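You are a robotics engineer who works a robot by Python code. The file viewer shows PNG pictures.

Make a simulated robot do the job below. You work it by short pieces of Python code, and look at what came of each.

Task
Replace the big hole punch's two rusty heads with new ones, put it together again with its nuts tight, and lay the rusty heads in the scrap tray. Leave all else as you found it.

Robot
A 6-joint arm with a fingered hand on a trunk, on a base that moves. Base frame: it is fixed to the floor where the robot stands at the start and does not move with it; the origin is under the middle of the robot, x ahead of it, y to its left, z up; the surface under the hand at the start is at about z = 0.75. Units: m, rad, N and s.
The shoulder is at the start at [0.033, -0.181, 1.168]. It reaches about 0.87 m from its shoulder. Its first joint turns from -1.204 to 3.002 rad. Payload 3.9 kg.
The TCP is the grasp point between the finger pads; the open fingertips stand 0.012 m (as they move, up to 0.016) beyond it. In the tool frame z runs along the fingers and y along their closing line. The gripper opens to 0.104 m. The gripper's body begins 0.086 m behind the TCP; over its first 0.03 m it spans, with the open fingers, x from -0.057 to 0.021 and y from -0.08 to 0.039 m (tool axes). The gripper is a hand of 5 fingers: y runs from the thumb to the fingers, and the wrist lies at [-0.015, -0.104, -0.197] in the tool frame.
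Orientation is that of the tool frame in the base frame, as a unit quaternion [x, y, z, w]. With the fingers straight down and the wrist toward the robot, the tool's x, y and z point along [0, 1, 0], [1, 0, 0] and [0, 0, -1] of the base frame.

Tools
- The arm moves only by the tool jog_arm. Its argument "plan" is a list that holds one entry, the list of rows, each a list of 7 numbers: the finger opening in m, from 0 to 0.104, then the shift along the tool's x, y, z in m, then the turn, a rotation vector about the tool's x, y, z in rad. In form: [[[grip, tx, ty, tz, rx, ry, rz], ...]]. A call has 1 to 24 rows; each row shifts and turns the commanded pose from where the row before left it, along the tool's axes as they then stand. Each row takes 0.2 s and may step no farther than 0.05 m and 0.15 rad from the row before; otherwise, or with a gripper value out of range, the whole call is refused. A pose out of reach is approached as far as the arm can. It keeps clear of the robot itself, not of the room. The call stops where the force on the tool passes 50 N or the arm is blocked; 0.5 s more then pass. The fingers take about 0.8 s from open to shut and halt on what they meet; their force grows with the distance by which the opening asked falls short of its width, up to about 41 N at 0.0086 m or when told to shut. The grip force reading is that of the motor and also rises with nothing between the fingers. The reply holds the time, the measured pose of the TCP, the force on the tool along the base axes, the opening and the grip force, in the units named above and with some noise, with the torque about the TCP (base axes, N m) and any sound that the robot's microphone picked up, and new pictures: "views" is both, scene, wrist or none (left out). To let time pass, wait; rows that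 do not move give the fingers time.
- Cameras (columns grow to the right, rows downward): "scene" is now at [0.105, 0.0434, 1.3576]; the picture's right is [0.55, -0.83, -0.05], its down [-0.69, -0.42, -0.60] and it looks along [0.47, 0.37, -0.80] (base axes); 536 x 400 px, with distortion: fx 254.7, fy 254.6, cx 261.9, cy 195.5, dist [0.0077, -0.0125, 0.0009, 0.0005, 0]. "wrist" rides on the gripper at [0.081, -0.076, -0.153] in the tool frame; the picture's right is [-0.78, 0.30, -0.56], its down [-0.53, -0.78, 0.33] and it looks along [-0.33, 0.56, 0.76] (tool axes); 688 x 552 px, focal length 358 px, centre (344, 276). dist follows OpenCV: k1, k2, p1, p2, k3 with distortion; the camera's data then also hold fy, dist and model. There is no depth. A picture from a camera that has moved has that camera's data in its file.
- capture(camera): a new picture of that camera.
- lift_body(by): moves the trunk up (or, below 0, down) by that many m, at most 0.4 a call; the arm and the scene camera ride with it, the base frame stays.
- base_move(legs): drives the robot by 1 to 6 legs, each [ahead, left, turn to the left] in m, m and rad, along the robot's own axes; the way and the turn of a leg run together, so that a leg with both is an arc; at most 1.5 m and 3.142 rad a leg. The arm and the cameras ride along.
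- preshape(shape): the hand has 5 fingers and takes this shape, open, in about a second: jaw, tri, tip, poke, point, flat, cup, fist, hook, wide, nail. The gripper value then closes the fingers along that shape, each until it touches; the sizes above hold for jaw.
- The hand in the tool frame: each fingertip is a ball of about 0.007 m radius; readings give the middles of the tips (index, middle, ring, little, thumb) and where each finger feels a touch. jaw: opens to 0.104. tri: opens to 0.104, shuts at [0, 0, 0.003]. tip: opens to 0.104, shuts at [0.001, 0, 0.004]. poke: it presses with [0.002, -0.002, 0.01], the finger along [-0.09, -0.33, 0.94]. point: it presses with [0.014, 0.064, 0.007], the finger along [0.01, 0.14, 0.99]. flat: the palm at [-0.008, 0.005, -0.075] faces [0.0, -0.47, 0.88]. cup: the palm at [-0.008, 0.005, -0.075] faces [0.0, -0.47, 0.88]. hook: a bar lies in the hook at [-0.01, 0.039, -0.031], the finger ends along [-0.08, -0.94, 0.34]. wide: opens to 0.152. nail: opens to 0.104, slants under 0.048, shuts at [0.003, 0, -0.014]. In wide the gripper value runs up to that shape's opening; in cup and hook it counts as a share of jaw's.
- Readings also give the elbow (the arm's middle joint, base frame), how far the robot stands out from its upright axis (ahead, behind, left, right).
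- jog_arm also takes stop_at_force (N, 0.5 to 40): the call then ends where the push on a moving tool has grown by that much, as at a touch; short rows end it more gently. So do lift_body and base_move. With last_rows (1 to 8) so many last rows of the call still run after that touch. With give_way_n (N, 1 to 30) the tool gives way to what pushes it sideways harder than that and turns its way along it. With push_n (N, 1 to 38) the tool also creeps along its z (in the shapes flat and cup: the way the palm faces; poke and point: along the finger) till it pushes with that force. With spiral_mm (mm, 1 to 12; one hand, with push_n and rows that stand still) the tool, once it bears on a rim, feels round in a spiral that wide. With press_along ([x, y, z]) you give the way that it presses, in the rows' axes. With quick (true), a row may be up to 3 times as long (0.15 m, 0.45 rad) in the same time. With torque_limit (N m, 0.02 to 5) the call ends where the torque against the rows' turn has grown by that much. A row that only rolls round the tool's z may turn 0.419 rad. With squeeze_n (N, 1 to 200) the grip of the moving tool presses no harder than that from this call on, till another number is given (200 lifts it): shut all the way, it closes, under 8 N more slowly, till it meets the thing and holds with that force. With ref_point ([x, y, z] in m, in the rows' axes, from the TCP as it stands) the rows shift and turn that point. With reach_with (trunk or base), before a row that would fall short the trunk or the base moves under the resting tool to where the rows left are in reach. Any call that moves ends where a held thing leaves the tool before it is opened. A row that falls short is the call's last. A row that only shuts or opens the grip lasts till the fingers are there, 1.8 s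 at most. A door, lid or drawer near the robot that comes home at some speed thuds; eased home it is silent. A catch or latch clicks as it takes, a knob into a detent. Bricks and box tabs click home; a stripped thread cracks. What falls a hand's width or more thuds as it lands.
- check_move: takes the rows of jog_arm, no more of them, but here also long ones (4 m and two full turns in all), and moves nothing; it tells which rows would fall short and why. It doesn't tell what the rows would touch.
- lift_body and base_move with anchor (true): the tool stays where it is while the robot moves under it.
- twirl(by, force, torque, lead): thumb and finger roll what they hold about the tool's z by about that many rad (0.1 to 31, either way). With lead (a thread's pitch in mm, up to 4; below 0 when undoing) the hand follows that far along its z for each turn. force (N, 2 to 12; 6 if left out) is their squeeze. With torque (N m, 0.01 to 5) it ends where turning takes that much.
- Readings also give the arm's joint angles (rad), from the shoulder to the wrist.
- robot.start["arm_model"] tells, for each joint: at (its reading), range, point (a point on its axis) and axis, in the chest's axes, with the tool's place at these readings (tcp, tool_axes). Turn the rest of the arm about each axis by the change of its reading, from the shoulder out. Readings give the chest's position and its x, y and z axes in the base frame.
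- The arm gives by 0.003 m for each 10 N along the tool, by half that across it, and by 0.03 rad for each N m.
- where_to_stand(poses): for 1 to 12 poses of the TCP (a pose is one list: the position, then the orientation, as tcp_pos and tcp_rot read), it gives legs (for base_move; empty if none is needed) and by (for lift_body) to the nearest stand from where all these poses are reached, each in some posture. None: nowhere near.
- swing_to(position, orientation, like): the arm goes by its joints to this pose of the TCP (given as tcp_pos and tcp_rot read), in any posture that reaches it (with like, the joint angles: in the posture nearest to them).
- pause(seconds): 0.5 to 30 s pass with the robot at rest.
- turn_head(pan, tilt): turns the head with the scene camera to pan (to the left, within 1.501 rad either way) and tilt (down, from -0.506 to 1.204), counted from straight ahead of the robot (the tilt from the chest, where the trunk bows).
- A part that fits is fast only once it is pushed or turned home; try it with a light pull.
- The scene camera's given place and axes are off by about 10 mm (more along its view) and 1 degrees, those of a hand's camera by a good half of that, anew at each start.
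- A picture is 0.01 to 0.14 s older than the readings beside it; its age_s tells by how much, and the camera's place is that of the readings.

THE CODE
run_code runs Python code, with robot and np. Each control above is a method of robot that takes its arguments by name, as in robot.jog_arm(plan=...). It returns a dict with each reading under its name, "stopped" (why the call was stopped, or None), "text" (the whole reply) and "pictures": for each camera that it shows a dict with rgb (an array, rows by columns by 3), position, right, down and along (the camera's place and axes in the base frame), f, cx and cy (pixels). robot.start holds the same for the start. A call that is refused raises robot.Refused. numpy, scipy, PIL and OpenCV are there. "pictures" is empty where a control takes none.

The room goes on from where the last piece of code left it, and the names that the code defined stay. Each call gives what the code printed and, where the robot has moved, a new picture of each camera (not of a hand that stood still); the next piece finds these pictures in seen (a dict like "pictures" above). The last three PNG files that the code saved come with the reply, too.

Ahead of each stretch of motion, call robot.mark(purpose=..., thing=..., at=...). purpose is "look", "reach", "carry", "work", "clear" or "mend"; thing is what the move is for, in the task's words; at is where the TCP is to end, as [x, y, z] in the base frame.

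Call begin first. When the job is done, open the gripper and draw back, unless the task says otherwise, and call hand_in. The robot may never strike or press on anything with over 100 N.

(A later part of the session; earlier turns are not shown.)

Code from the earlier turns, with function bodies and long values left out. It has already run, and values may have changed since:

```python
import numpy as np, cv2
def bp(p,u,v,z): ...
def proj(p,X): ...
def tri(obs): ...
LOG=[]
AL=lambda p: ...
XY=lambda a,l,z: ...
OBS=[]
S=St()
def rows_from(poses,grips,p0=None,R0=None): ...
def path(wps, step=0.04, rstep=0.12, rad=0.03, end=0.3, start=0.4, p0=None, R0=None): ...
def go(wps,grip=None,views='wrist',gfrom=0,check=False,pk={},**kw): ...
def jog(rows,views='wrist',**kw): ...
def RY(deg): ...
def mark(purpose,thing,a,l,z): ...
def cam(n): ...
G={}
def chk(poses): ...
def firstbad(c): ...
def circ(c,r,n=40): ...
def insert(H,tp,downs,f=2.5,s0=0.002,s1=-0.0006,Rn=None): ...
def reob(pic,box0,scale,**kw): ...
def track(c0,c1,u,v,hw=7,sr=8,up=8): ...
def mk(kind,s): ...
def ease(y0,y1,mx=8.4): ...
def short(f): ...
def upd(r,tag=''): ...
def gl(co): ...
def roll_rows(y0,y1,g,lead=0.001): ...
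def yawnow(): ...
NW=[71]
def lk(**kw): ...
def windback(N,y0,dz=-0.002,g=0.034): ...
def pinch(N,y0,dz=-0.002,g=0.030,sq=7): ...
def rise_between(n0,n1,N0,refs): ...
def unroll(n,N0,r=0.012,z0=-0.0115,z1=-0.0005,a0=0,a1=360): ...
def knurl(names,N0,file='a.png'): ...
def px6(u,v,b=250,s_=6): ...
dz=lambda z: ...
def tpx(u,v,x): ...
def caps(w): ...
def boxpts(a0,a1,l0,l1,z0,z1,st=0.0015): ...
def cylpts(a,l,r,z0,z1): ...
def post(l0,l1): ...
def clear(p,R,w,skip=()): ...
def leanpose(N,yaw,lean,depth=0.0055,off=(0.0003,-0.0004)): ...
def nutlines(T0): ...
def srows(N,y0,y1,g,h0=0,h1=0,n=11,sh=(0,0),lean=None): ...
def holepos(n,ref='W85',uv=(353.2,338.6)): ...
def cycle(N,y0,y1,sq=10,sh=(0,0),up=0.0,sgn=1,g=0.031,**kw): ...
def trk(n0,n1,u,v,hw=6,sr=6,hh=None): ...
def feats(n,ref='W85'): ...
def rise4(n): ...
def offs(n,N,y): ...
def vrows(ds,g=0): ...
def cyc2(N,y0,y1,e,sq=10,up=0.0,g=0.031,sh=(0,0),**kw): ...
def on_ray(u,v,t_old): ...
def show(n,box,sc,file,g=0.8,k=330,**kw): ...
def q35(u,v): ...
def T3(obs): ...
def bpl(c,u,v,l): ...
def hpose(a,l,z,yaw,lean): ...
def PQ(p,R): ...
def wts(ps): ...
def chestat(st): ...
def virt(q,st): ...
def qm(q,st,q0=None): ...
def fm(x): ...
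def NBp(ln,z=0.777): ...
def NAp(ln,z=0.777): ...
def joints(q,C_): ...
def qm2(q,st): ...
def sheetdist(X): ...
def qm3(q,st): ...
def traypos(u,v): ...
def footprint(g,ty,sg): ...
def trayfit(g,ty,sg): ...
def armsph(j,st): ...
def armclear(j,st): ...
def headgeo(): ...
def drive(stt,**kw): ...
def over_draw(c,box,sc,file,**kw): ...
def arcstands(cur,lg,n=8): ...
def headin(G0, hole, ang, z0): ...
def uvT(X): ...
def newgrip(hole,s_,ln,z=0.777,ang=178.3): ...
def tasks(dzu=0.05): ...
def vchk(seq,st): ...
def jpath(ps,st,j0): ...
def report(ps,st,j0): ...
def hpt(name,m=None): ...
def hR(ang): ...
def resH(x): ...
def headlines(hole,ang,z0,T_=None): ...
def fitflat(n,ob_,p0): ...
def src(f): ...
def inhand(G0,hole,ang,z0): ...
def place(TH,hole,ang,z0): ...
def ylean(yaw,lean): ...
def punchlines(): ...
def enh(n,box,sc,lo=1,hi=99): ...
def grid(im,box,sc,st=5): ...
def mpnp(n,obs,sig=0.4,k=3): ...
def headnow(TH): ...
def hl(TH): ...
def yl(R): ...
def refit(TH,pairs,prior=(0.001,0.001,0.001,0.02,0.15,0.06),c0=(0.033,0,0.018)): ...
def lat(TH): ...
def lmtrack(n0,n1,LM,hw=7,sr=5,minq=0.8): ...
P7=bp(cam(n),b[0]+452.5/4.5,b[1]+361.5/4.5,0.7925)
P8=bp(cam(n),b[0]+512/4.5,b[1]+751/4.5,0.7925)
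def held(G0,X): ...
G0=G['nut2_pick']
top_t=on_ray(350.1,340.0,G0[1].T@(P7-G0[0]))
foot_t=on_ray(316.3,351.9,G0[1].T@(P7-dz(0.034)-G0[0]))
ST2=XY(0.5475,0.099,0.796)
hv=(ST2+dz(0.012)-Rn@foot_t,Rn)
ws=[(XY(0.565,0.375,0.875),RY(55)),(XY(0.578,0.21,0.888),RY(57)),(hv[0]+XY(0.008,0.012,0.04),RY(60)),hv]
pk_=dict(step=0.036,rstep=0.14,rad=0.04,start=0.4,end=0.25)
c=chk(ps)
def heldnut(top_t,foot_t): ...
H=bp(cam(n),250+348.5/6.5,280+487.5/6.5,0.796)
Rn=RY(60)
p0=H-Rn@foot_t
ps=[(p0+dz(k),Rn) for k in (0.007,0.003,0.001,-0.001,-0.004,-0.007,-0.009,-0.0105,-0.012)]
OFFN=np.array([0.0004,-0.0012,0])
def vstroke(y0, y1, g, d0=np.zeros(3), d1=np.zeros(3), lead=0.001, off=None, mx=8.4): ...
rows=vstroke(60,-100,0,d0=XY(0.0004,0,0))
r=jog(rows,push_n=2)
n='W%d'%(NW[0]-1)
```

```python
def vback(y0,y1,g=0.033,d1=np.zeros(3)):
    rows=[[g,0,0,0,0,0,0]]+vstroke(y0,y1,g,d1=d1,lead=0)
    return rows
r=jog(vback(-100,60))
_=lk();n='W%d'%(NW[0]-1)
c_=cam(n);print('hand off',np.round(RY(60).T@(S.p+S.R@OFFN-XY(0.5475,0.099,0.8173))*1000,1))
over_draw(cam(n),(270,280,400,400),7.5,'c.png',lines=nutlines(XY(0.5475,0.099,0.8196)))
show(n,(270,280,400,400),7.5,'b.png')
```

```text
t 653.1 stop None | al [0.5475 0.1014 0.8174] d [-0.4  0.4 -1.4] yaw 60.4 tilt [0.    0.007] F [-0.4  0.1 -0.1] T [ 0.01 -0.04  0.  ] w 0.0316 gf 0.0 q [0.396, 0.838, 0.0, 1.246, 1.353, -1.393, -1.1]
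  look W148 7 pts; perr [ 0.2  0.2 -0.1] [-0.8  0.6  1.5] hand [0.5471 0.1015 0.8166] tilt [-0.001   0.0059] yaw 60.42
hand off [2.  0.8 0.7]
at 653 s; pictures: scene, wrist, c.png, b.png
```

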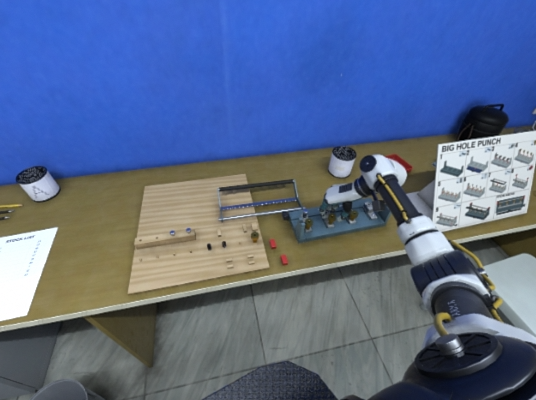

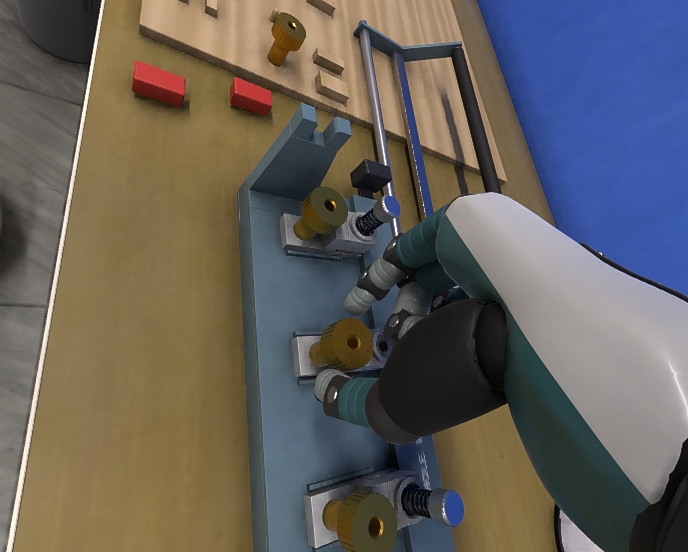

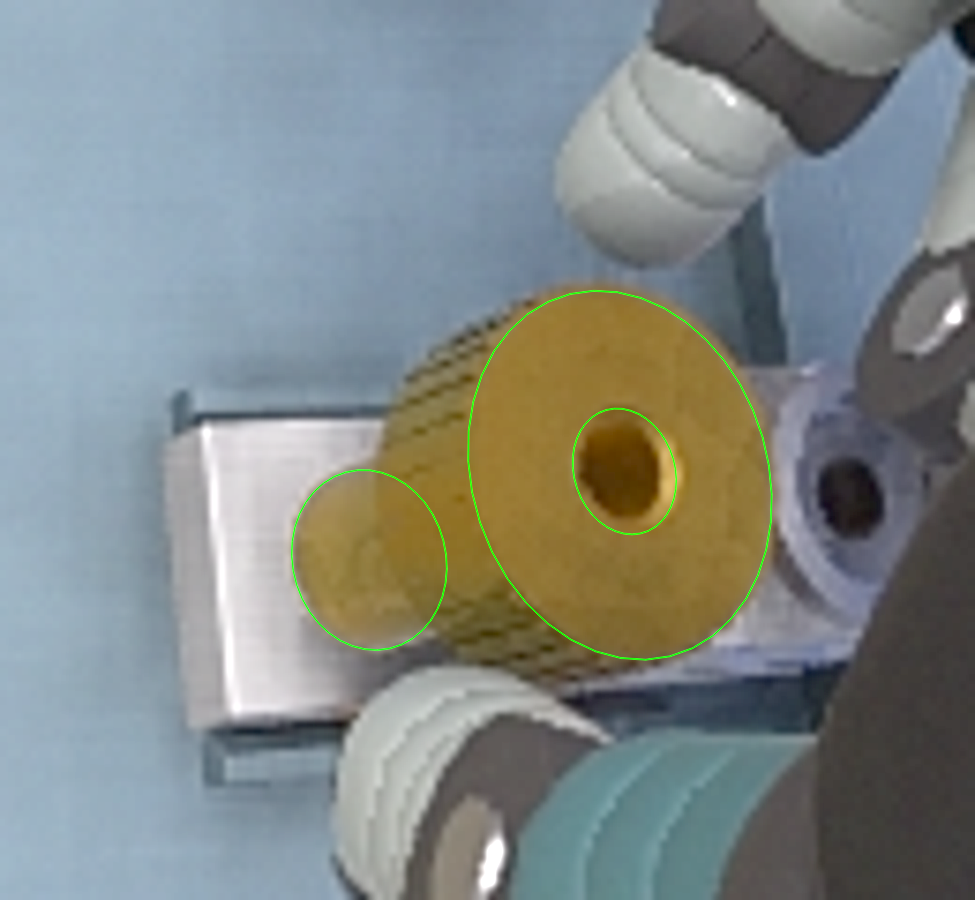

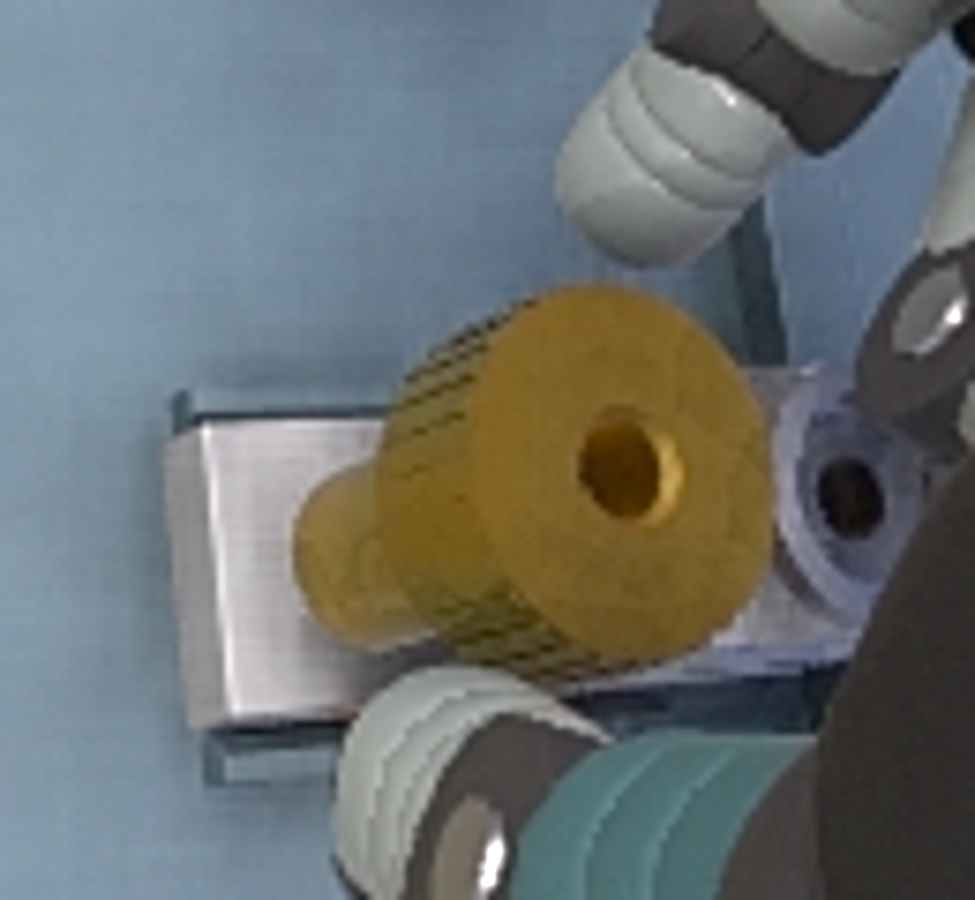

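```python
c8=cam('W148')
REF2=[bp(c8,270+205/7.5,280+424/7.5,0.782),bp(c8,270+228/7.5,280+715/7.5,0.782),bp(c8,270+850/7.5,280+497/7.5,0.799)]
NA=XY(0.5475,0.099,0.0)
def nutoff(ztop,yaw=60):
    return (S.p+S.R@OFFN)-(NA+dz(ztop-0.0025))
def stroke2(e,sq=9,y1=-100,back=0.8,**kw):
    rows=[]
    if np.linalg.norm(e)>0.0008: rows+=[[S.grip]+list(S.R.T@(-0.85*e))+[0,0,0]]
    rows+=[[0,0,0,0,0,0,0]]+vstroke(60,y1,0,d1=ECOR*back)
    r=upd(robot.jog_arm(plan=[[[float(x) for x in row] for row in rows]],views='wrist',squeeze_n=sq,**kw));S.grip=0
    _=lk()
    print('stroke',r['clock'],r['stopped'],'F',np.round(AL(r['force']),1),'Tz',r['ft_torque'][2],'w',r['grip_width'],r['fingertips'][0],r['fingertips'][4],[l for l in r['text'].split('\n') if 'ound' in l or 'heard' in l]);return r
def back2(ztop,y0=-100,dd=np.zeros(3)):
    r=upd(robot.jog_arm(plan=[[[float(x) for x in row] for row in vback(y0,60,d1=-ECOR*0.8+dd)]],views='wrist'));S.grip=0.033
    _=lk();n='W%d'%(NW[0]-1);e=nutoff(ztop);print('back',r['clock'],r['stopped'],'off tool',np.round(RY(60).T@e*1000,1))
    rise_between('W148',n,NA+dz(0.820),REF2);return e,n
e=nutoff(0.820);print(np.round(RY(60).T@e*1000,1));ECOR=e*[1,1,0]
r=stroke2(e,torque_limit=0.15)
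e,n=back2(0.8196)
over_draw(cam(n),(270,280,400,400),7.5,'c.png',lines=nutlines(XY(0.5475,0.099,0.8196)))
```

```text
[2.  0.8 0.9]
  look W149 3 pts; perr [ 0.5 -0.3  0. ] [-0.1 -0.2  6.6] hand [0.5466 0.0975 0.8167] tilt [0.0023 0.0026] yaw -99.54
stroke 658.7 None F [-0.6 -0.5 -0.5] Tz 0.03 w 0.0183 [0.0005, 0.0156, 0.0039] [0.0005, -0.0184, 0.0026] []
  look W150 5 pts; perr [-0.3 -0.8  0.2] [-0.   0.2  1.5] hand [0.5487 0.1001 0.8171] tilt [0.0022 0.0075] yaw 60.20
back 664.3 None off tool [-0.1  0.3  0. ]
W148 W150 nut [-0.375  0.25 ] 0.98 refs [([0.375, -0.125], 0.98), ([0.125, 0.0], 0.99), ([0.375, 0.125], 0.94)] rise -0.59 perp 0.01
at 664 s; pictures: scene, wrist, c.png
```

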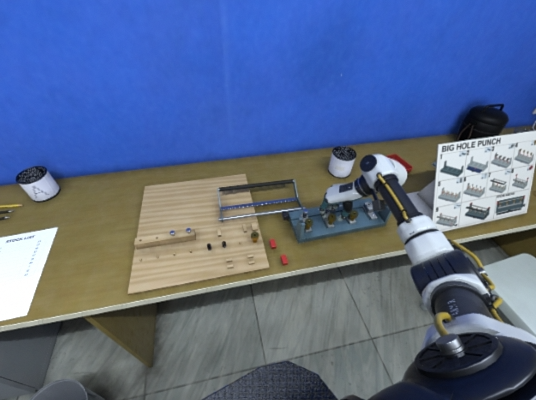

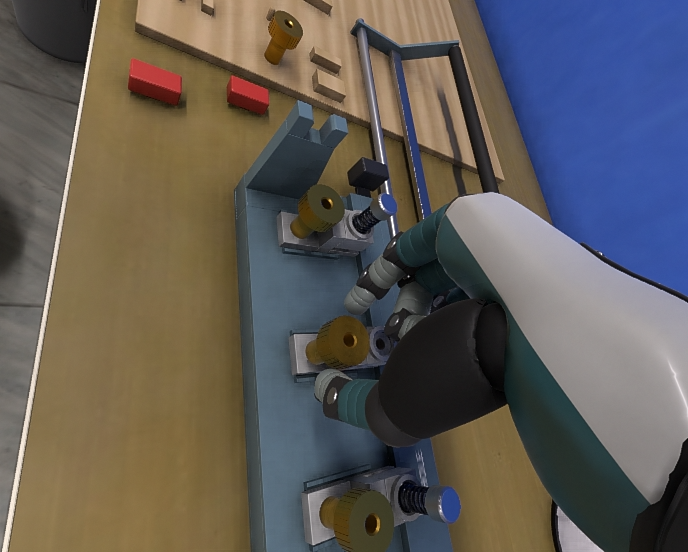

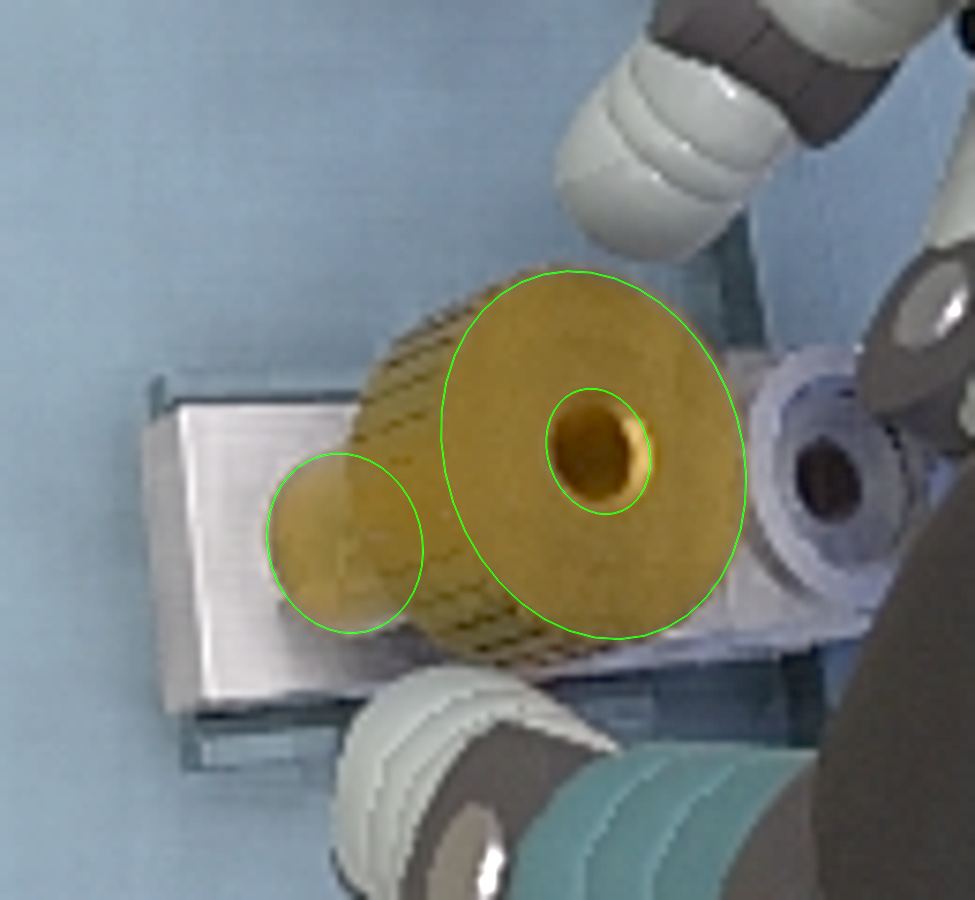

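```python
zt=0.8196
for i in range(5):
    r=stroke2(e,torque_limit=0.12);zt-=0.00044
    if r['stopped'] or np.linalg.norm(r['force'])>7: break
    e,n=back2(zt)
    if np.linalg.norm(e)>0.003: break
over_draw(cam('W%d'%(NW[0]-1)),(270,280,400,400),7.5,'c.png',lines=nutlines(XY(0.5475,0.099,zt)))
```

```text
look W151 3 pts; perr [ 0.   0.7 -0.2] [0.3 0.4 0.6] hand [0.5469 0.0974 0.817 ] tilt [0.0029 0.0025] yaw -99.84
stroke 670.2 None F [0.3 0.  0.8] Tz 0.01 w 0.019 [-0.0002, 0.0149, 0.0034] [0.0002, -0.0178, 0.0031] []
  look W152 5 pts; perr [0.1 0.4 0.6] [-0.2  0.8  2.8] hand [0.5489 0.0997 0.8169] tilt [0.0029 0.0081] yaw 60.18
back 675.8 None off tool [-0.5  0.1 -0.2]
W148 W152 nut [-0.625  0.625] 0.97 refs [([0.625, 0.125], 0.98), ([0.5, 0.25], 0.99), ([0.5, 0.5], 0.95)] rise -0.99 perp -0.09
  look W153 4 pts; perr [ 0.1 -0.2 -0.5] [0.1 0.3 0.6] hand [0.5467 0.0974 0.8167] tilt [0.0003 0.0028] yaw -99.72
stroke 681.8 None F [-1.6  0.2 -0.3] Tz 0.07 w 0.0202 [0.0001, 0.0151, 0.0043] [-0.0001, -0.0179, 0.0028] []
  look W154 4 pts; perr [-0.3  0.1 -0.2] [-0.5  1.   1. ] hand [0.5486 0.0983 0.8168] tilt [-0.      0.0079] yaw 60.23
back 688.1 None off tool [-0.9 -1.2 -0.6]
W148 W154 nut [-1.375  0.5  ] 0.98 refs [([0.25, -0.125], 0.98), ([0.125, 0.25], 0.98), ([0.375, 0.0], 0.91)] rise -1.39 perp -0.14
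  look W155 3 pts; perr [ 0.6 -0.1 -0.2] [-0.  -0.   8.2] hand [0.5461 0.0979 0.8155] tilt [0.0076 0.0023] yaw -99.50
stroke 694.0 None F [ 0.2  0.  -0.4] Tz 0.03 w 0.0236 [0.0006, 0.0159, 0.0034] [0.0013, -0.0175, 0.0019] []
  look W156 8 pts; perr [-0.4 -0.   0.4] [-0.7 -0.8  0.5] hand [0.549  0.1003 0.816 ] tilt [0.     0.0077] yaw 60.09
back 699.5 None off tool [-0.2  0.6 -0.2]
W148 W156 nut [-2.  1.] 0.98 refs [([0.375, 0.125], 0.98), ([0.25, 0.375], 0.99), ([0.125, 0.5], 0.97)] rise -1.92 perp -0.14
  look W157 4 pts; perr [-0.3 -0.2  0. ] [0.3 0.1 3.6] hand [0.5467 0.0979 0.8155] tilt [0.003  0.0043] yaw -99.72
stroke 705.1 None F [ 0.5 -2.3 -0.3] Tz 0.05 w 0.0159 [-0.0007, 0.0149, 0.0053] [0.0009, -0.0181, 0.0027] []
  look W158 5 pts; perr [ 0.5 -0.   0.3] [-0.5  0.1  0.9] hand [0.5488 0.1003 0.8163] tilt [0.0026 0.0083] yaw 59.99
back 710.8 None off tool [-0.1  0.6 -1. ]
W148 W158 nut [-2.375  1.125] 0.99 refs [([0.375, 0.0], 0.98), ([0.25, 0.125], 0.99), ([0.25, 0.5], 0.95)] rise -2.31 perp -0.04
  look W159 3 pts; perr [ 0.3  0.4 -0.1] [ 0.3 -0.   1. ] hand [0.5464 0.0976 0.815 ] tilt [0.0054 0.0047] yaw -99.84
stroke 716.5 None F [-1.8  0.3 -0.5] Tz 0.05 w 0.0197 [0.0, 0.0157, 0.0042] [0.0005, -0.0184, 0.0029] []
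  look W160 6 pts; perr [-0.5 -0.  -0.4] [-0.7  0.6  2.7] hand [0.5489 0.0996 0.8152] tilt [0.0013 0.0054] yaw 60.22
back 722.2 None off tool [-0.6 -0.  -0.3]
W148 W160 nut [-3.     1.375] 0.95 refs [([0.0, 0.125], 0.98), ([0.125, 0.25], 0.99), ([-0.125, 0.5], 0.97)] rise -2.59 perp -0.00
at 722 s; pictures: scene, wrist, c.png
```

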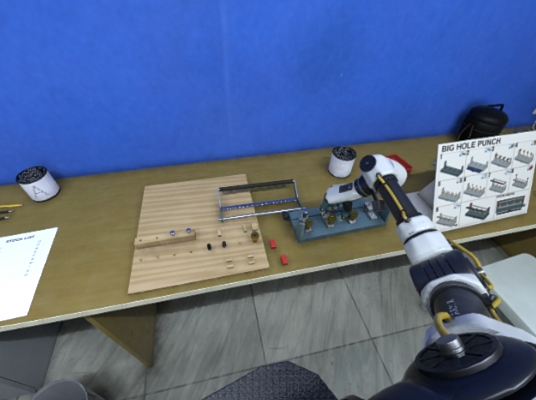

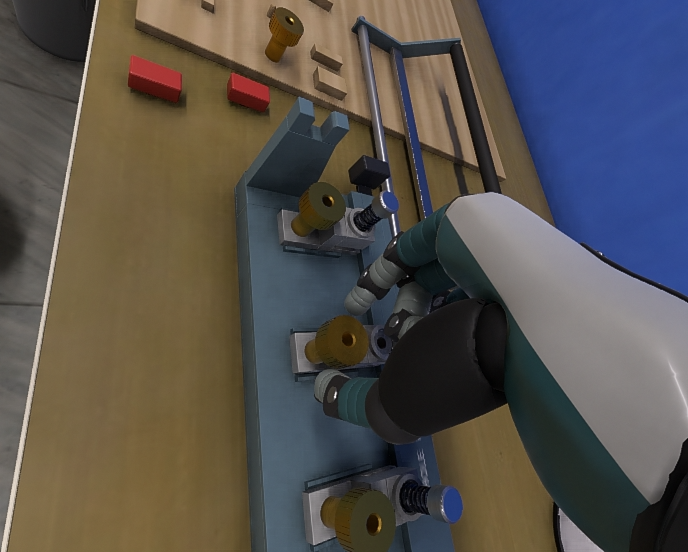

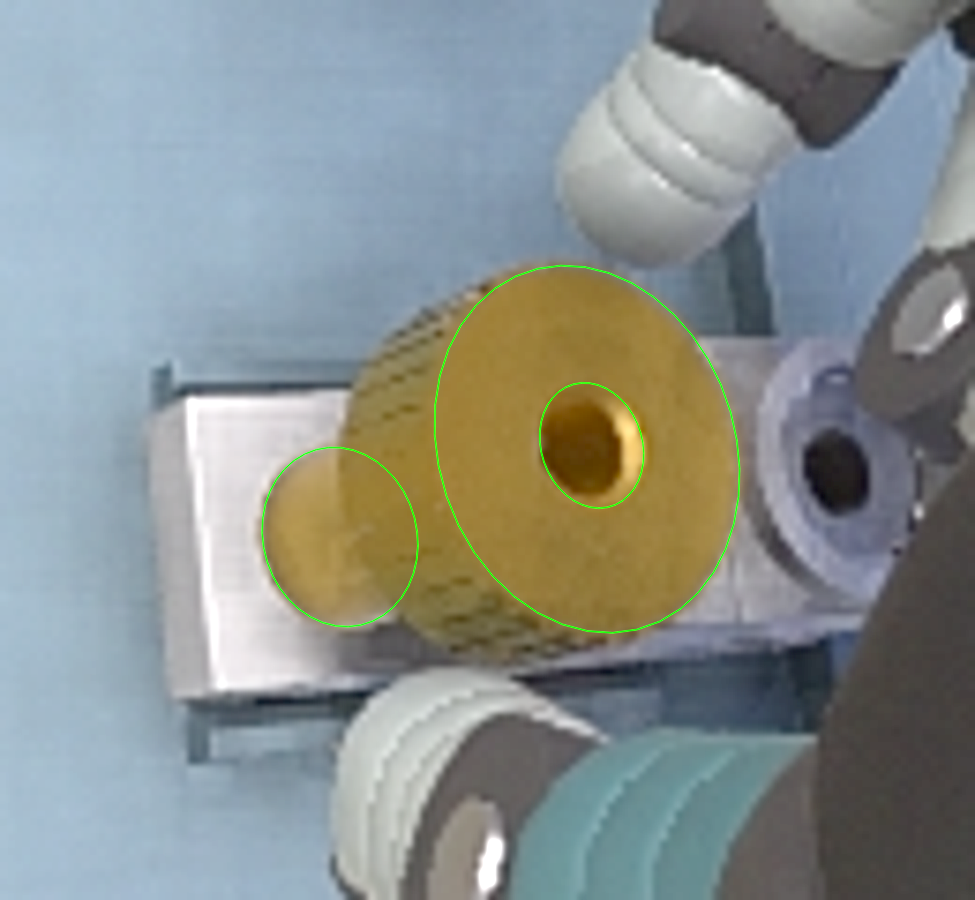

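```python
for i in range(4):
    r=stroke2(e,sq=12,torque_limit=0.12);zt-=0.00044
    if r['stopped'] or np.linalg.norm(r['force'])>7 or abs(r['ft_torque'][2])>0.1: break
    e,n=back2(max(zt,0.816))
    if np.linalg.norm(e)>0.003: break
print(r['text'])
over_draw(cam('W%d'%(NW[0]-1)),(270,280,400,400),7.5,'c.png',lines=nutlines(XY(0.5475,0.099,0.816)))
```

```text
look W161 4 pts; perr [ 0.1  0.4 -0.2] [ 0.2 -0.1  1.7] hand [0.5468 0.0983 0.8146] tilt [0.0103 0.0033] yaw -99.90
stroke 727.6 None F [-1.   1.6  0.3] Tz 0.02 w 0.0191 [0.0, 0.0162, 0.0031] [-0.0003, -0.0171, 0.0033] []
  look W162 6 pts; perr [-0.1  0.2  0.6] [-0.4 -0.2  1.7] hand [0.5489 0.0991 0.8151] tilt [-0.0005  0.0064] yaw 60.09
back 733.2 None off tool [-0.8 -0.4 -0.7]
W148 W162 nut [-3.   1.5] 0.94 refs [([0.625, -0.125], 0.97), ([0.375, 0.0], 0.99), ([0.125, 0.375], 0.97)] rise -2.98 perp 0.16
  look W163 2 pts; perr [0. 0. 0.] [0. 0. 0.] hand [0.546  0.0989 0.8145] tilt [0.0011 0.0048] yaw -100.00
stroke 738.9 None F [ 0.2  2.9 -0.2] Tz 0.02 w 0.0214 [-0.0002, 0.0169, 0.0028] [0.0003, -0.0165, 0.0034] []
  look W164 5 pts; perr [ 0.6  0.5 -0.3] [-0.4 -0.   0.8] hand [0.5483 0.1    0.8143] tilt [0.0022 0.005 ] yaw 60.14
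back 744.4 None off tool [ 0.2  0.1 -0.3]
W148 W164 nut [-3.  2.] 0.82 refs [([0.25, 0.125], 0.98), ([0.0, 0.125], 0.99), ([0.0, 0.5], 0.97)] rise -2.81 perp 0.61
  look W165 8 pts; perr [-0.2 -0.3  0.1] [-0.9 -1.   2.2] hand [0.5482 0.0973 0.8141] tilt [0.0151 0.0028] yaw -35.78
stroke 748.9 stopped in row 15: the torque grew by the amount asked; the commanded pose is now the measured one F [ 1.1 -0.2  0. ] Tz 0.13 w 0.018 [0.0007, 0.015, 0.0038] [-0.0013, -0.0184, 0.0015] []
clock: 748.9
tcp_pos: [0.5077, 0.2277, 0.813]
tcp_rot: [0.829, 0.56, 0.007, 0.001]
force: [1.1, 0.1, 0.0]
ft_torque: [-0.02, -0.03, 0.13]
grip_width: 0.018
grip_force: 12.2
shape: tip
fingertips: [[0.0007, 0.015, 0.0038], [-0.0088, -0.0024, -0.0584], [-0.0253, -0.0039, -0.0654], [-0.0368, -0.0057, -0.0708], [-0.0013, -0.0184, 0.0015]]
touch: [[-0.0001, 0.0104, 0.004], -, -, -, [-0.0018, -0.0129, 0.0015]]
joint angles: [0.155, 0.571, 0.0, 1.646, 0.075, -1.316, 0.901]
elbow: [0.1071, 0.1761, 0.9537]
joints allow a turn about the tool's z of: [1.92, -2.269]
trunk travel left (down, up): [-0.334, 0.123]
robot x, y, heading: [-0.129, 0.4642, 0.455]
stands out: [0.507, 0.32, 0.284, 0.548]
chest position: [-0.1404, 0.4509, 1.2295]
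chest axes: [[0.8982, 0.4376, -0.0419], [-0.4379, 0.899, 0.0039], [0.0394, 0.0149, 0.9991]]
head pan, tilt: [-0.449, 0.75]
stopped in row 15: the torque grew by the amount asked; the commanded pose is now the measured one
at 749 s; pictures: scene, wrist, c.png
```

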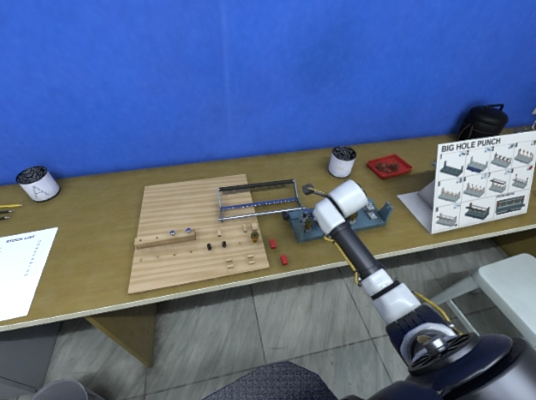

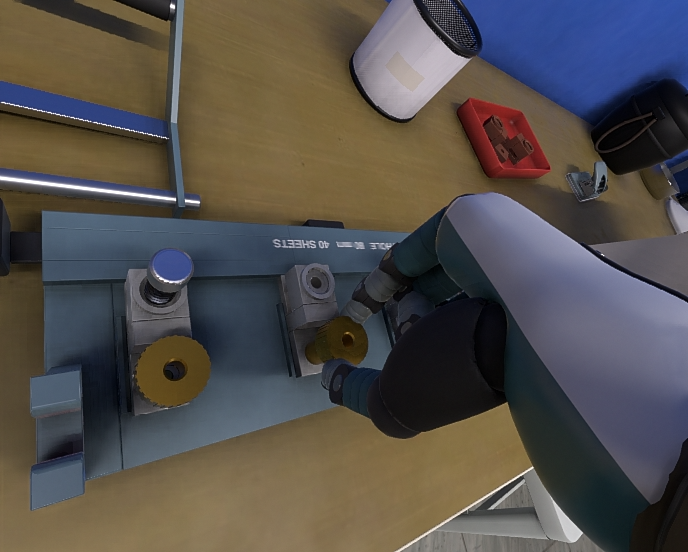

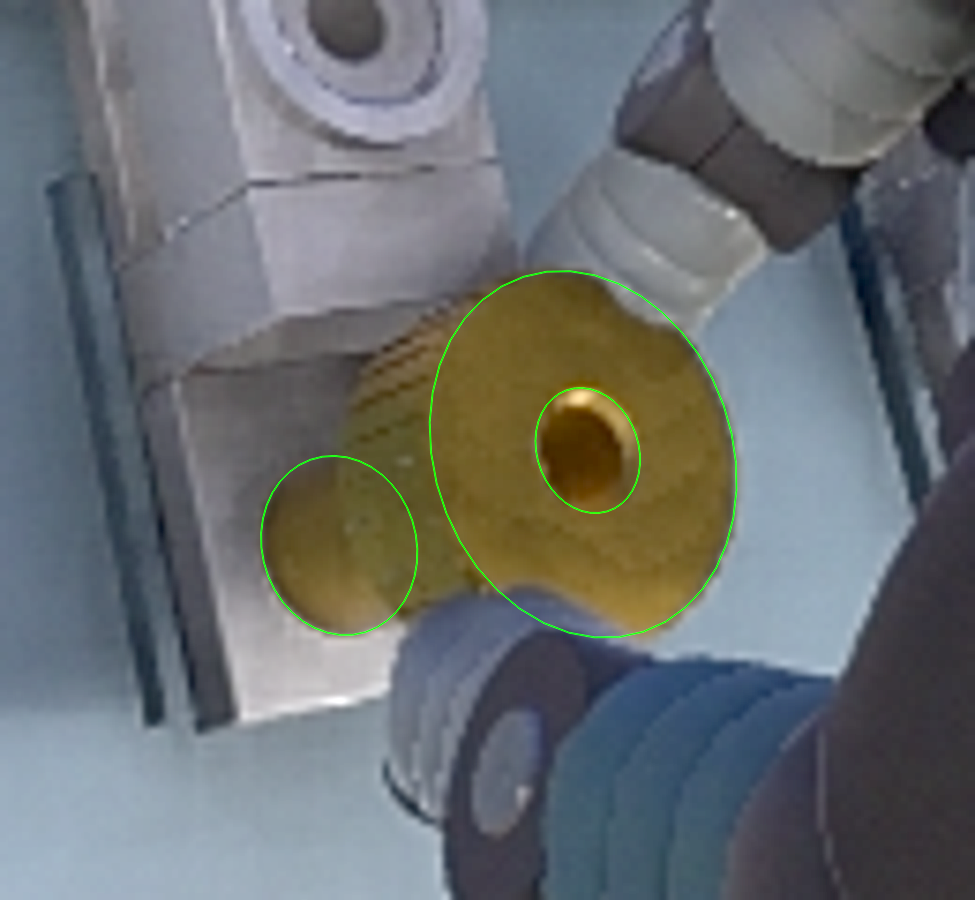

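```python
known={'clock','tcp_pos','tcp_rot','force','ft_torque','grip_width','grip_force','shape','fingertips','joint angles','elbow','trunk travel left (down, up)','robot x, y, heading','stands out','chest position','chest axes','head pan, tilt',"joints allow a turn about the tool's z of",'touch','mean force'}
for tag,rr in LOG:
    if 'text' in rr and 130<rr.get('clock',0)<470:
        ex=[l for l in rr['text'].split('\n') if l.split(':')[0] not in known]
        if ex: print(rr['clock'],rr['ft_torque'],rr['grip_force'],ex)
```

```text
184.2 [-0.01, 0.0, -0.01] 0.0 ['fingers rolled: -6.283', 'strokes: 3']
251.3 [0.01, -0.01, 0.0] 0.1 ['fingers rolled: -13.265', 'strokes: 5']
319.9 [-0.01, -0.01, -0.02] 0.1 ['fingers rolled: -7.854', 'strokes: 6']
342.6 [0.0, 0.01, 0.03] 8.1 ["stopped in row 4: the force on the tool changed by as much as was asked; the commanded pose now lies on the row's line, as far along as the tool got"]
347.4 [0.02, -0.03, 0.0] 8.0 ["stopped in row 3: the force on the tool changed by as much as was asked; the commanded pose now lies on the row's line, as far along as the tool got"]
381.9 [-0.01, -0.02, -0.01] 8.9 ["stopped in row 9: the force on the tool changed by as much as was asked; the commanded pose now lies on the row's line, as far along as the tool got"]
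at 749 s; pictures: none, as the robot has not moved
```

```python
y=yl(S.R)[0]
rows=[[0,0,0,0,0,0,0]]+vstroke(y,y-36,0,mx=3.0)
r=jog(rows,squeeze_n=17,torque_limit=0.13)
_=lk();n='W%d'%(NW[0]-1);print(r['fingertips'][0],r['fingertips'][4])
show(n,(270,280,400,400),7.5,'b.png')
```

```text
t 752.6 stop stopped in row 10: the torque grew by the amount asked; the commanded pose is now the measured one | al [0.5477 0.096  0.8141] d [-0.3  2.2 -1.1] yaw -56.2 tilt [0.012 0.007] F [-0.1  0.1  0.5] T [-0.02 -0.01  0.24] w 0.0169 gf 17.3 q [0.262, 0.461, 0.0, 1.546, -0.133, -1.491, 1.147]
   > touch: [[0.0, 0.0109, 0.0042], -, -, -, [0.0011, -0.013, 0.0036]]
   > stopped in row 10: the torque grew by the amount asked; the commanded pose is now the measured one
  look W166 4 pts; perr [0.2 0.5 0.2] [-0.2 -0.9  1.1] hand [0.5482 0.0973 0.814 ] tilt [0.0133 0.0071] yaw -56.10
[0.0001, 0.0145, 0.0039] [0.0014, -0.0182, 0.0027]
at 753 s; pictures: scene, wrist, b.png
```

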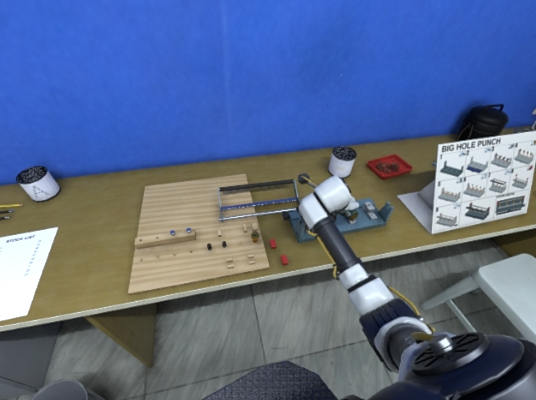

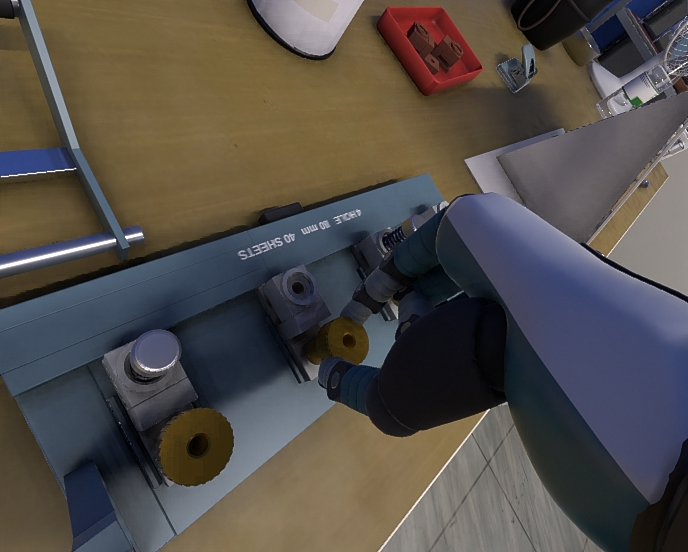

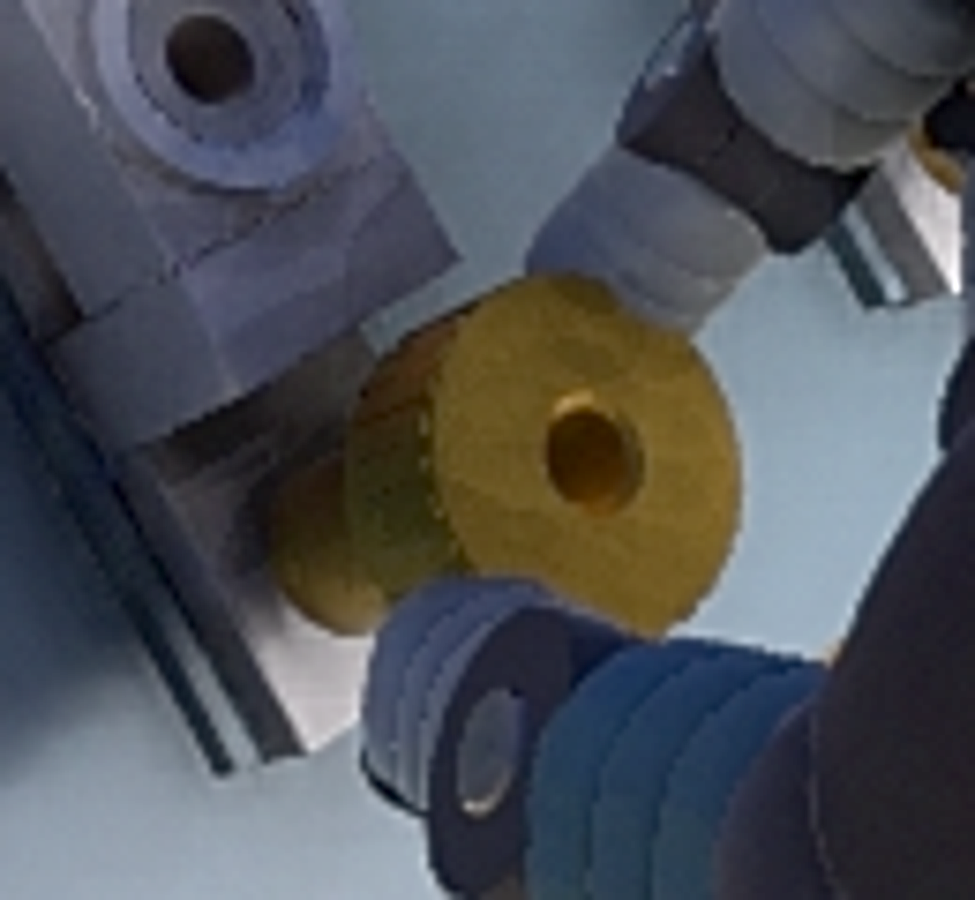

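```python
y=yl(S.R)[0]
rows=vstroke(y,y-18,0,mx=2.5)
r=jog(rows,squeeze_n=18,torque_limit=0.08)
_=lk();n='W%d'%(NW[0]-1);print(r['fingertips'][0],r['fingertips'][4])
show(n,(270,280,400,400),7.5,'b.png')
```

```text
t 755.5 stop stopped in row 8: the torque grew by the amount asked; the commanded pose is now the measured one | al [0.5486 0.0964 0.8145] d [-0.8  1.5 -1.7] yaw -69.2 tilt [0.014 0.012] F [-0.  -0.2 -0.9] T [-0.03 -0.02  0.27] w 0.018 gf 17.8 q [0.342, 0.407, 0.0, 1.456, -0.23, -1.595, 1.306]
   > touch: [[0.0002, 0.0102, 0.0037], -, -, -, [0.0025, -0.0139, 0.0026]]
   > stopped in row 8: the torque grew by the amount asked; the commanded pose is now the measured one
  look W167 5 pts; perr [-0.2 -0.1 -0.2] [ 0.  -0.7  1.3] hand [0.5485 0.097  0.8139] tilt [0.0137 0.0113] yaw -69.18
[0.0011, 0.0141, 0.0034] [0.0002, -0.0185, 0.0032]
at 755 s; pictures: scene, wrist, b.png
```

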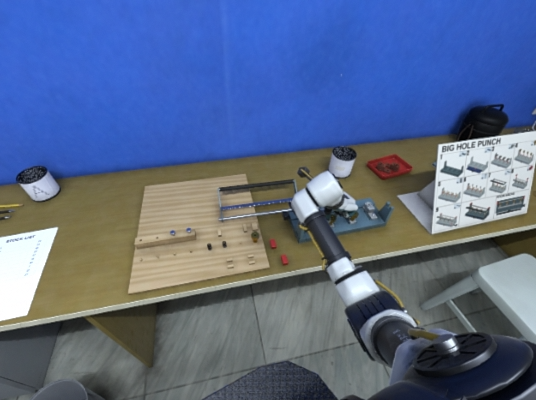

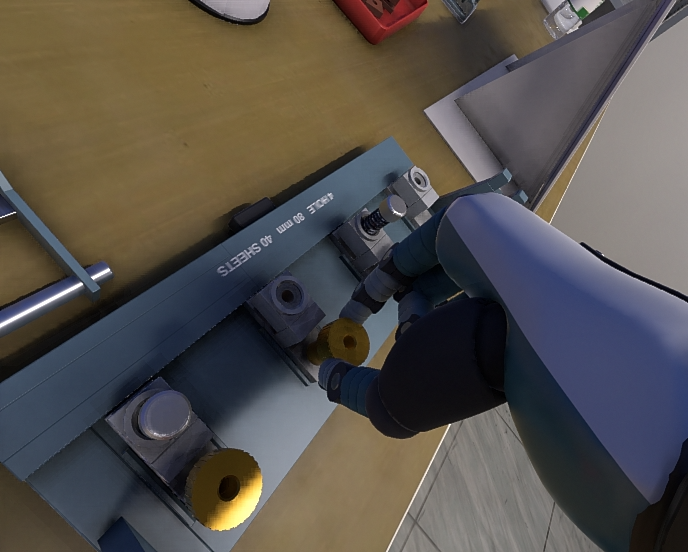

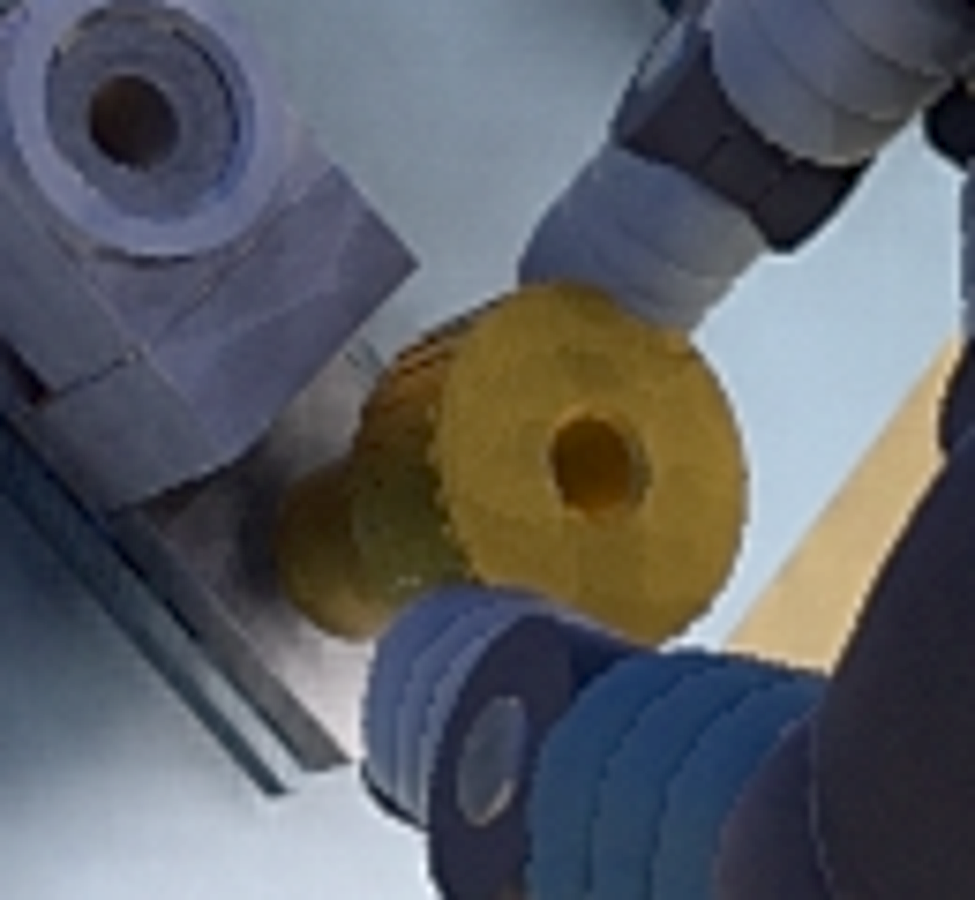

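```python
mark('clear','thumb nut 2',0.556,0.10,0.86)
Rn=S.R.copy()
tg4=leanpose(P8,35,20,off=(0.0004,-0.0010));hv=(tg4[0]+dz(0.035),tg4[1])
ps=path([(S.p+dz(0.045),Rn),(XY(0.575,0.15,0.885),ylean(-45,5)),(XY(0.575,0.30,0.88),ylean(10,15)),(hv[0]+XY(0.004,-0.008,0.025),ylean(31,19)),hv],step=0.04,rstep=0.14,rad=0.035,start=0.4,end=0.3)
print(len(ps),chk(ps)['text'][:60]);print([clear(p,R,0.034)[0] for p,R in ps])
for p,R in ps: print(AL(p),yl(R))
```

```text
17 every row is in reach
fingertips at the last pose, as now be
[np.float64(36.6), np.float64(47.9), np.float64(49.0), np.float64(47.6), np.float64(41.8), np.float64(34.5), np.float64(28.7), np.float64(27.4), np.float64(32.0), np.float64(42.7), np.float64(56.0), np.float64(66.1), np.float64(82.2), np.float64(95.3), np.float64(104.2), np.float64(113.6), np.float64(116.2)]
[0.5485 0.097  0.8294] (np.float64(-69.2), np.float64(-1.0))
[0.5517 0.1036 0.8575] (np.float64(-68.7), np.float64(-0.8))
[0.5577 0.1155 0.8677] (np.float64(-60.9), np.float64(1.1))
[0.5657 0.132  0.8758] (np.float64(-53.4), np.float64(2.9))
[0.5723 0.1545 0.8821] (np.float64(-45.8), np.float64(4.8))
[0.5744 0.1706 0.8837] (np.float64(-38.2), np.float64(6.2))
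[0.575  0.1894 0.8837] (np.float64(-30.6), np.float64(7.6))
[0.575  0.2102 0.883 ] (np.float64(-22.9), np.float64(9.0))
[0.575  0.2311 0.8823] (np.float64(-15.3), np.float64(10.4))
[0.575  0.2519 0.8816] (np.float64(-7.6), np.float64(11.9))
[0.5749 0.2722 0.8808] (np.float64(0.0), np.float64(13.3))
[0.5739 0.2879 0.8788] (np.float64(7.7), np.float64(14.6))
[0.57   0.3108 0.8721] (np.float64(15.3), np.float64(16.0))
[0.5635 0.3295 0.8615] (np.float64(22.9), np.float64(17.5))
[0.5586 0.3419 0.8521] (np.float64(29.8), np.float64(18.8))
[0.554  0.3526 0.8359] (np.float64(33.3), np.float64(19.6))
[0.5522 0.3561 0.825 ] (np.float64(35.0), np.float64(20.0))
at 755 s; pictures: scene, wrist
```

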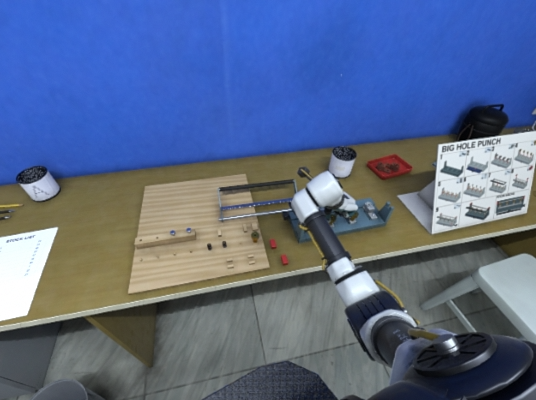

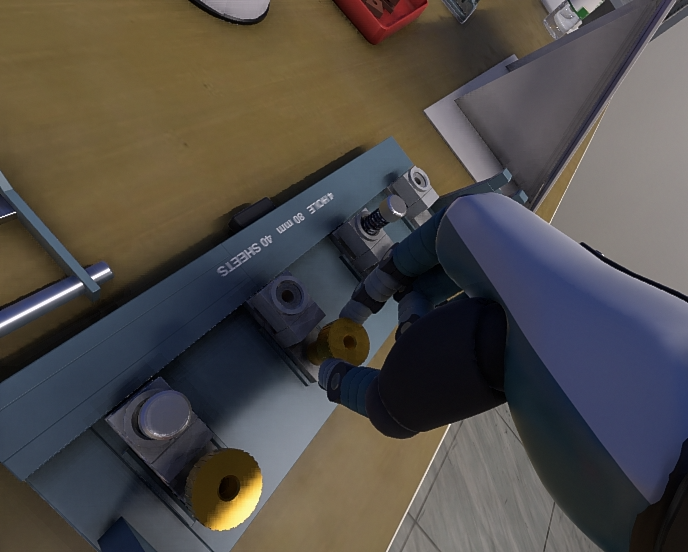

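```python
r=jog([[0.034,0,0,0,0,0,0]],views=None)
mark('reach','thumb nut 4',*AL(tg4[0]))
Rn=S.R.copy()
r=go([(S.p+dz(0.045),Rn),(XY(0.575,0.15,0.885),ylean(-45,5)),(XY(0.575,0.30,0.88),ylean(10,15)),(hv[0]+XY(0.004,-0.008,0.025),ylean(31,19)),hv],grip=0.034,pk=dict(step=0.04,rstep=0.14,rad=0.035,start=0.4,end=0.3))
_=lk();n='W%d'%(NW[0]-1)
u=proj(cam(n),P8)[0];b=(int(u[0])-70,int(u[1])-60,int(u[0])+60,int(u[1])+60);print(b)
over_draw(cam(n),b,7,'c.png',lines=nutlines(P8))
```

```text
t 756.8 stop None | al [0.5483 0.0959 0.8141] d [-0.5  1.7 -1.2] yaw -69.8 tilt [0.012 0.011] F [-0.5 -0.2 -0.2] T [ 0.   -0.02  0.01] w 0.0352 gf 0.0 q [0.346, 0.405, 0.0, 1.45, -0.234, -1.6, 1.312]
   > mean force: [-0.37, 0.2, 0.06]
t 760.6 stop None | al [0.5508 0.3587 0.8243] d [ 0.8 -0.6  0.4] yaw 35.3 tilt [ 0.199 -0.285] F [ 0.  -0.2  0.3] T [0.01 0.04 0.01] w 0.0352 gf 0.0 q [0.255, -0.063, 0.0, 1.803, -0.077, -1.292, -0.545]
  look W168 8 pts; perr [-0.1 -0.2  0. ] [ 1.   0.3 -1.2] hand [0.5509 0.3579 0.8246] tilt [ 0.1985 -0.285 ] yaw 35.24
(235, 284, 365, 404)
at 761 s; pictures: scene, wrist, c.png
```

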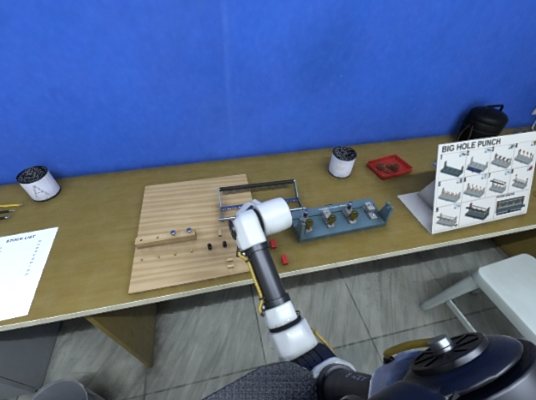

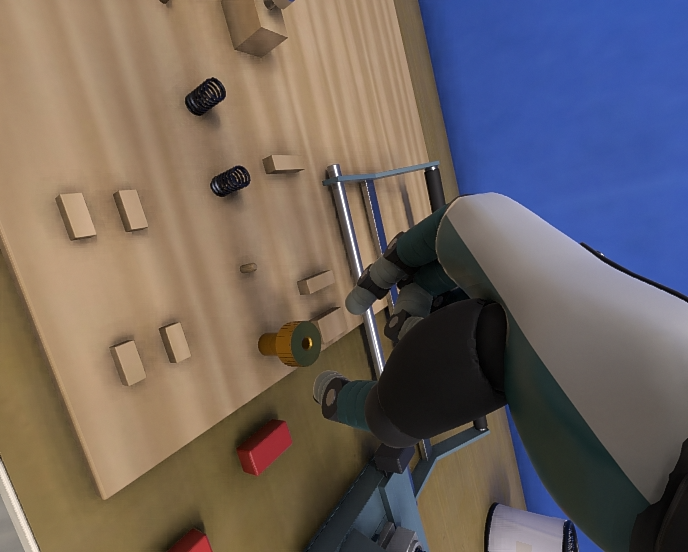

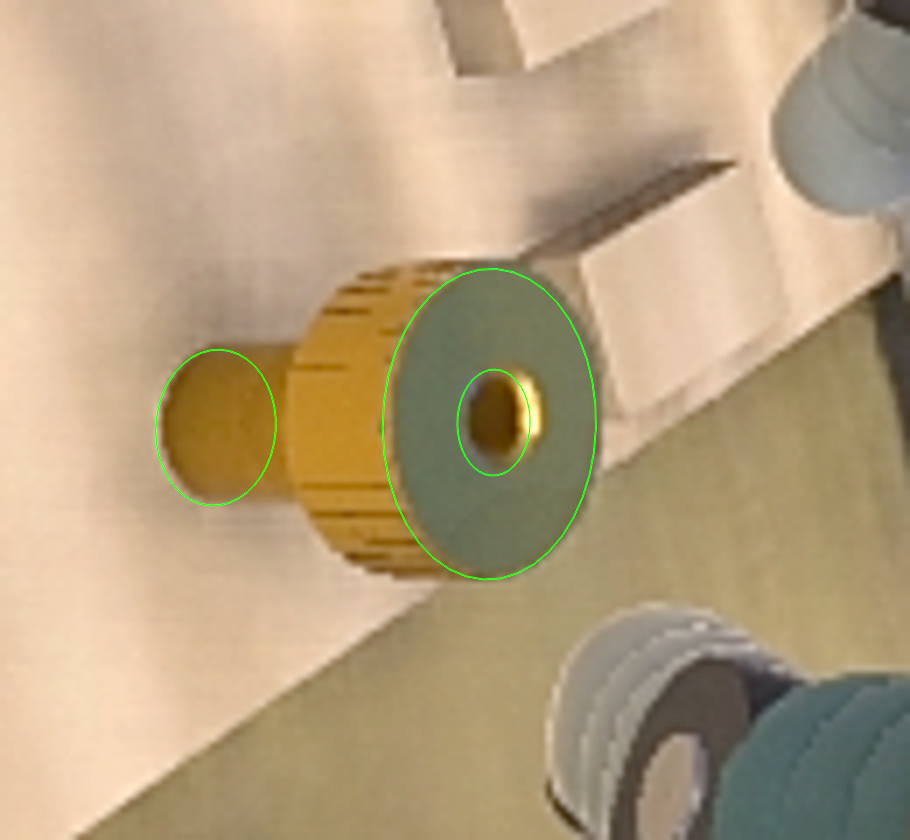

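```python
u0=proj(cam('W141'),P8)[0]
X,res=tri([(cam('W141'),*u0),(cam(n),235+499/7,284+418/7)]);print(AL(X),res)
P8b=bp(cam(n),235+499/7,284+418/7,0.7928);print(AL(P8b))
P8=(X+P8b)/2
tg4=leanpose(P8,35,20,off=(0.0004,-0.0010))
r=go([(tg4[0]+dz(0.018),tg4[1]),tg4],grip=0.034,pk=dict(step=0.014,rad=0.008),stop_at_force=3)
_=lk();n='W%d'%(NW[0]-1)
print('off',np.round(RY(35).T@(S.p-tg4[0])*1000,1))
over_draw(cam(n),(280,280,400,400),7,'c.png',lines=nutlines(P8))
```

```text
[0.5514 0.3553 0.7935] [array([ 0.2, -0.4]), array([-0.1,  0.4])]
[0.5522 0.3552 0.7928]
t 762.6 stop None | al [0.553  0.3572 0.7915] d [-0.3 -0.4 -0.2] yaw 35.2 tilt [ 0.201 -0.276] F [ 0.8 -0.1 -0.5] T [ 0.03  0.   -0.01] w 0.0352 gf 0.0 q [0.227, -0.047, 0.0, 1.726, -0.058, -1.183, -0.529]
  look W169 5 pts; perr [ 0.2 -0.6 -0.4] [ 1.1  0.6 -0.4] hand [0.5526 0.3564 0.7909] tilt [ 0.2008 -0.275 ] yaw 35.16
off [-0.2  0.3 -0.3]
at 763 s; pictures: scene, wrist, c.png
```

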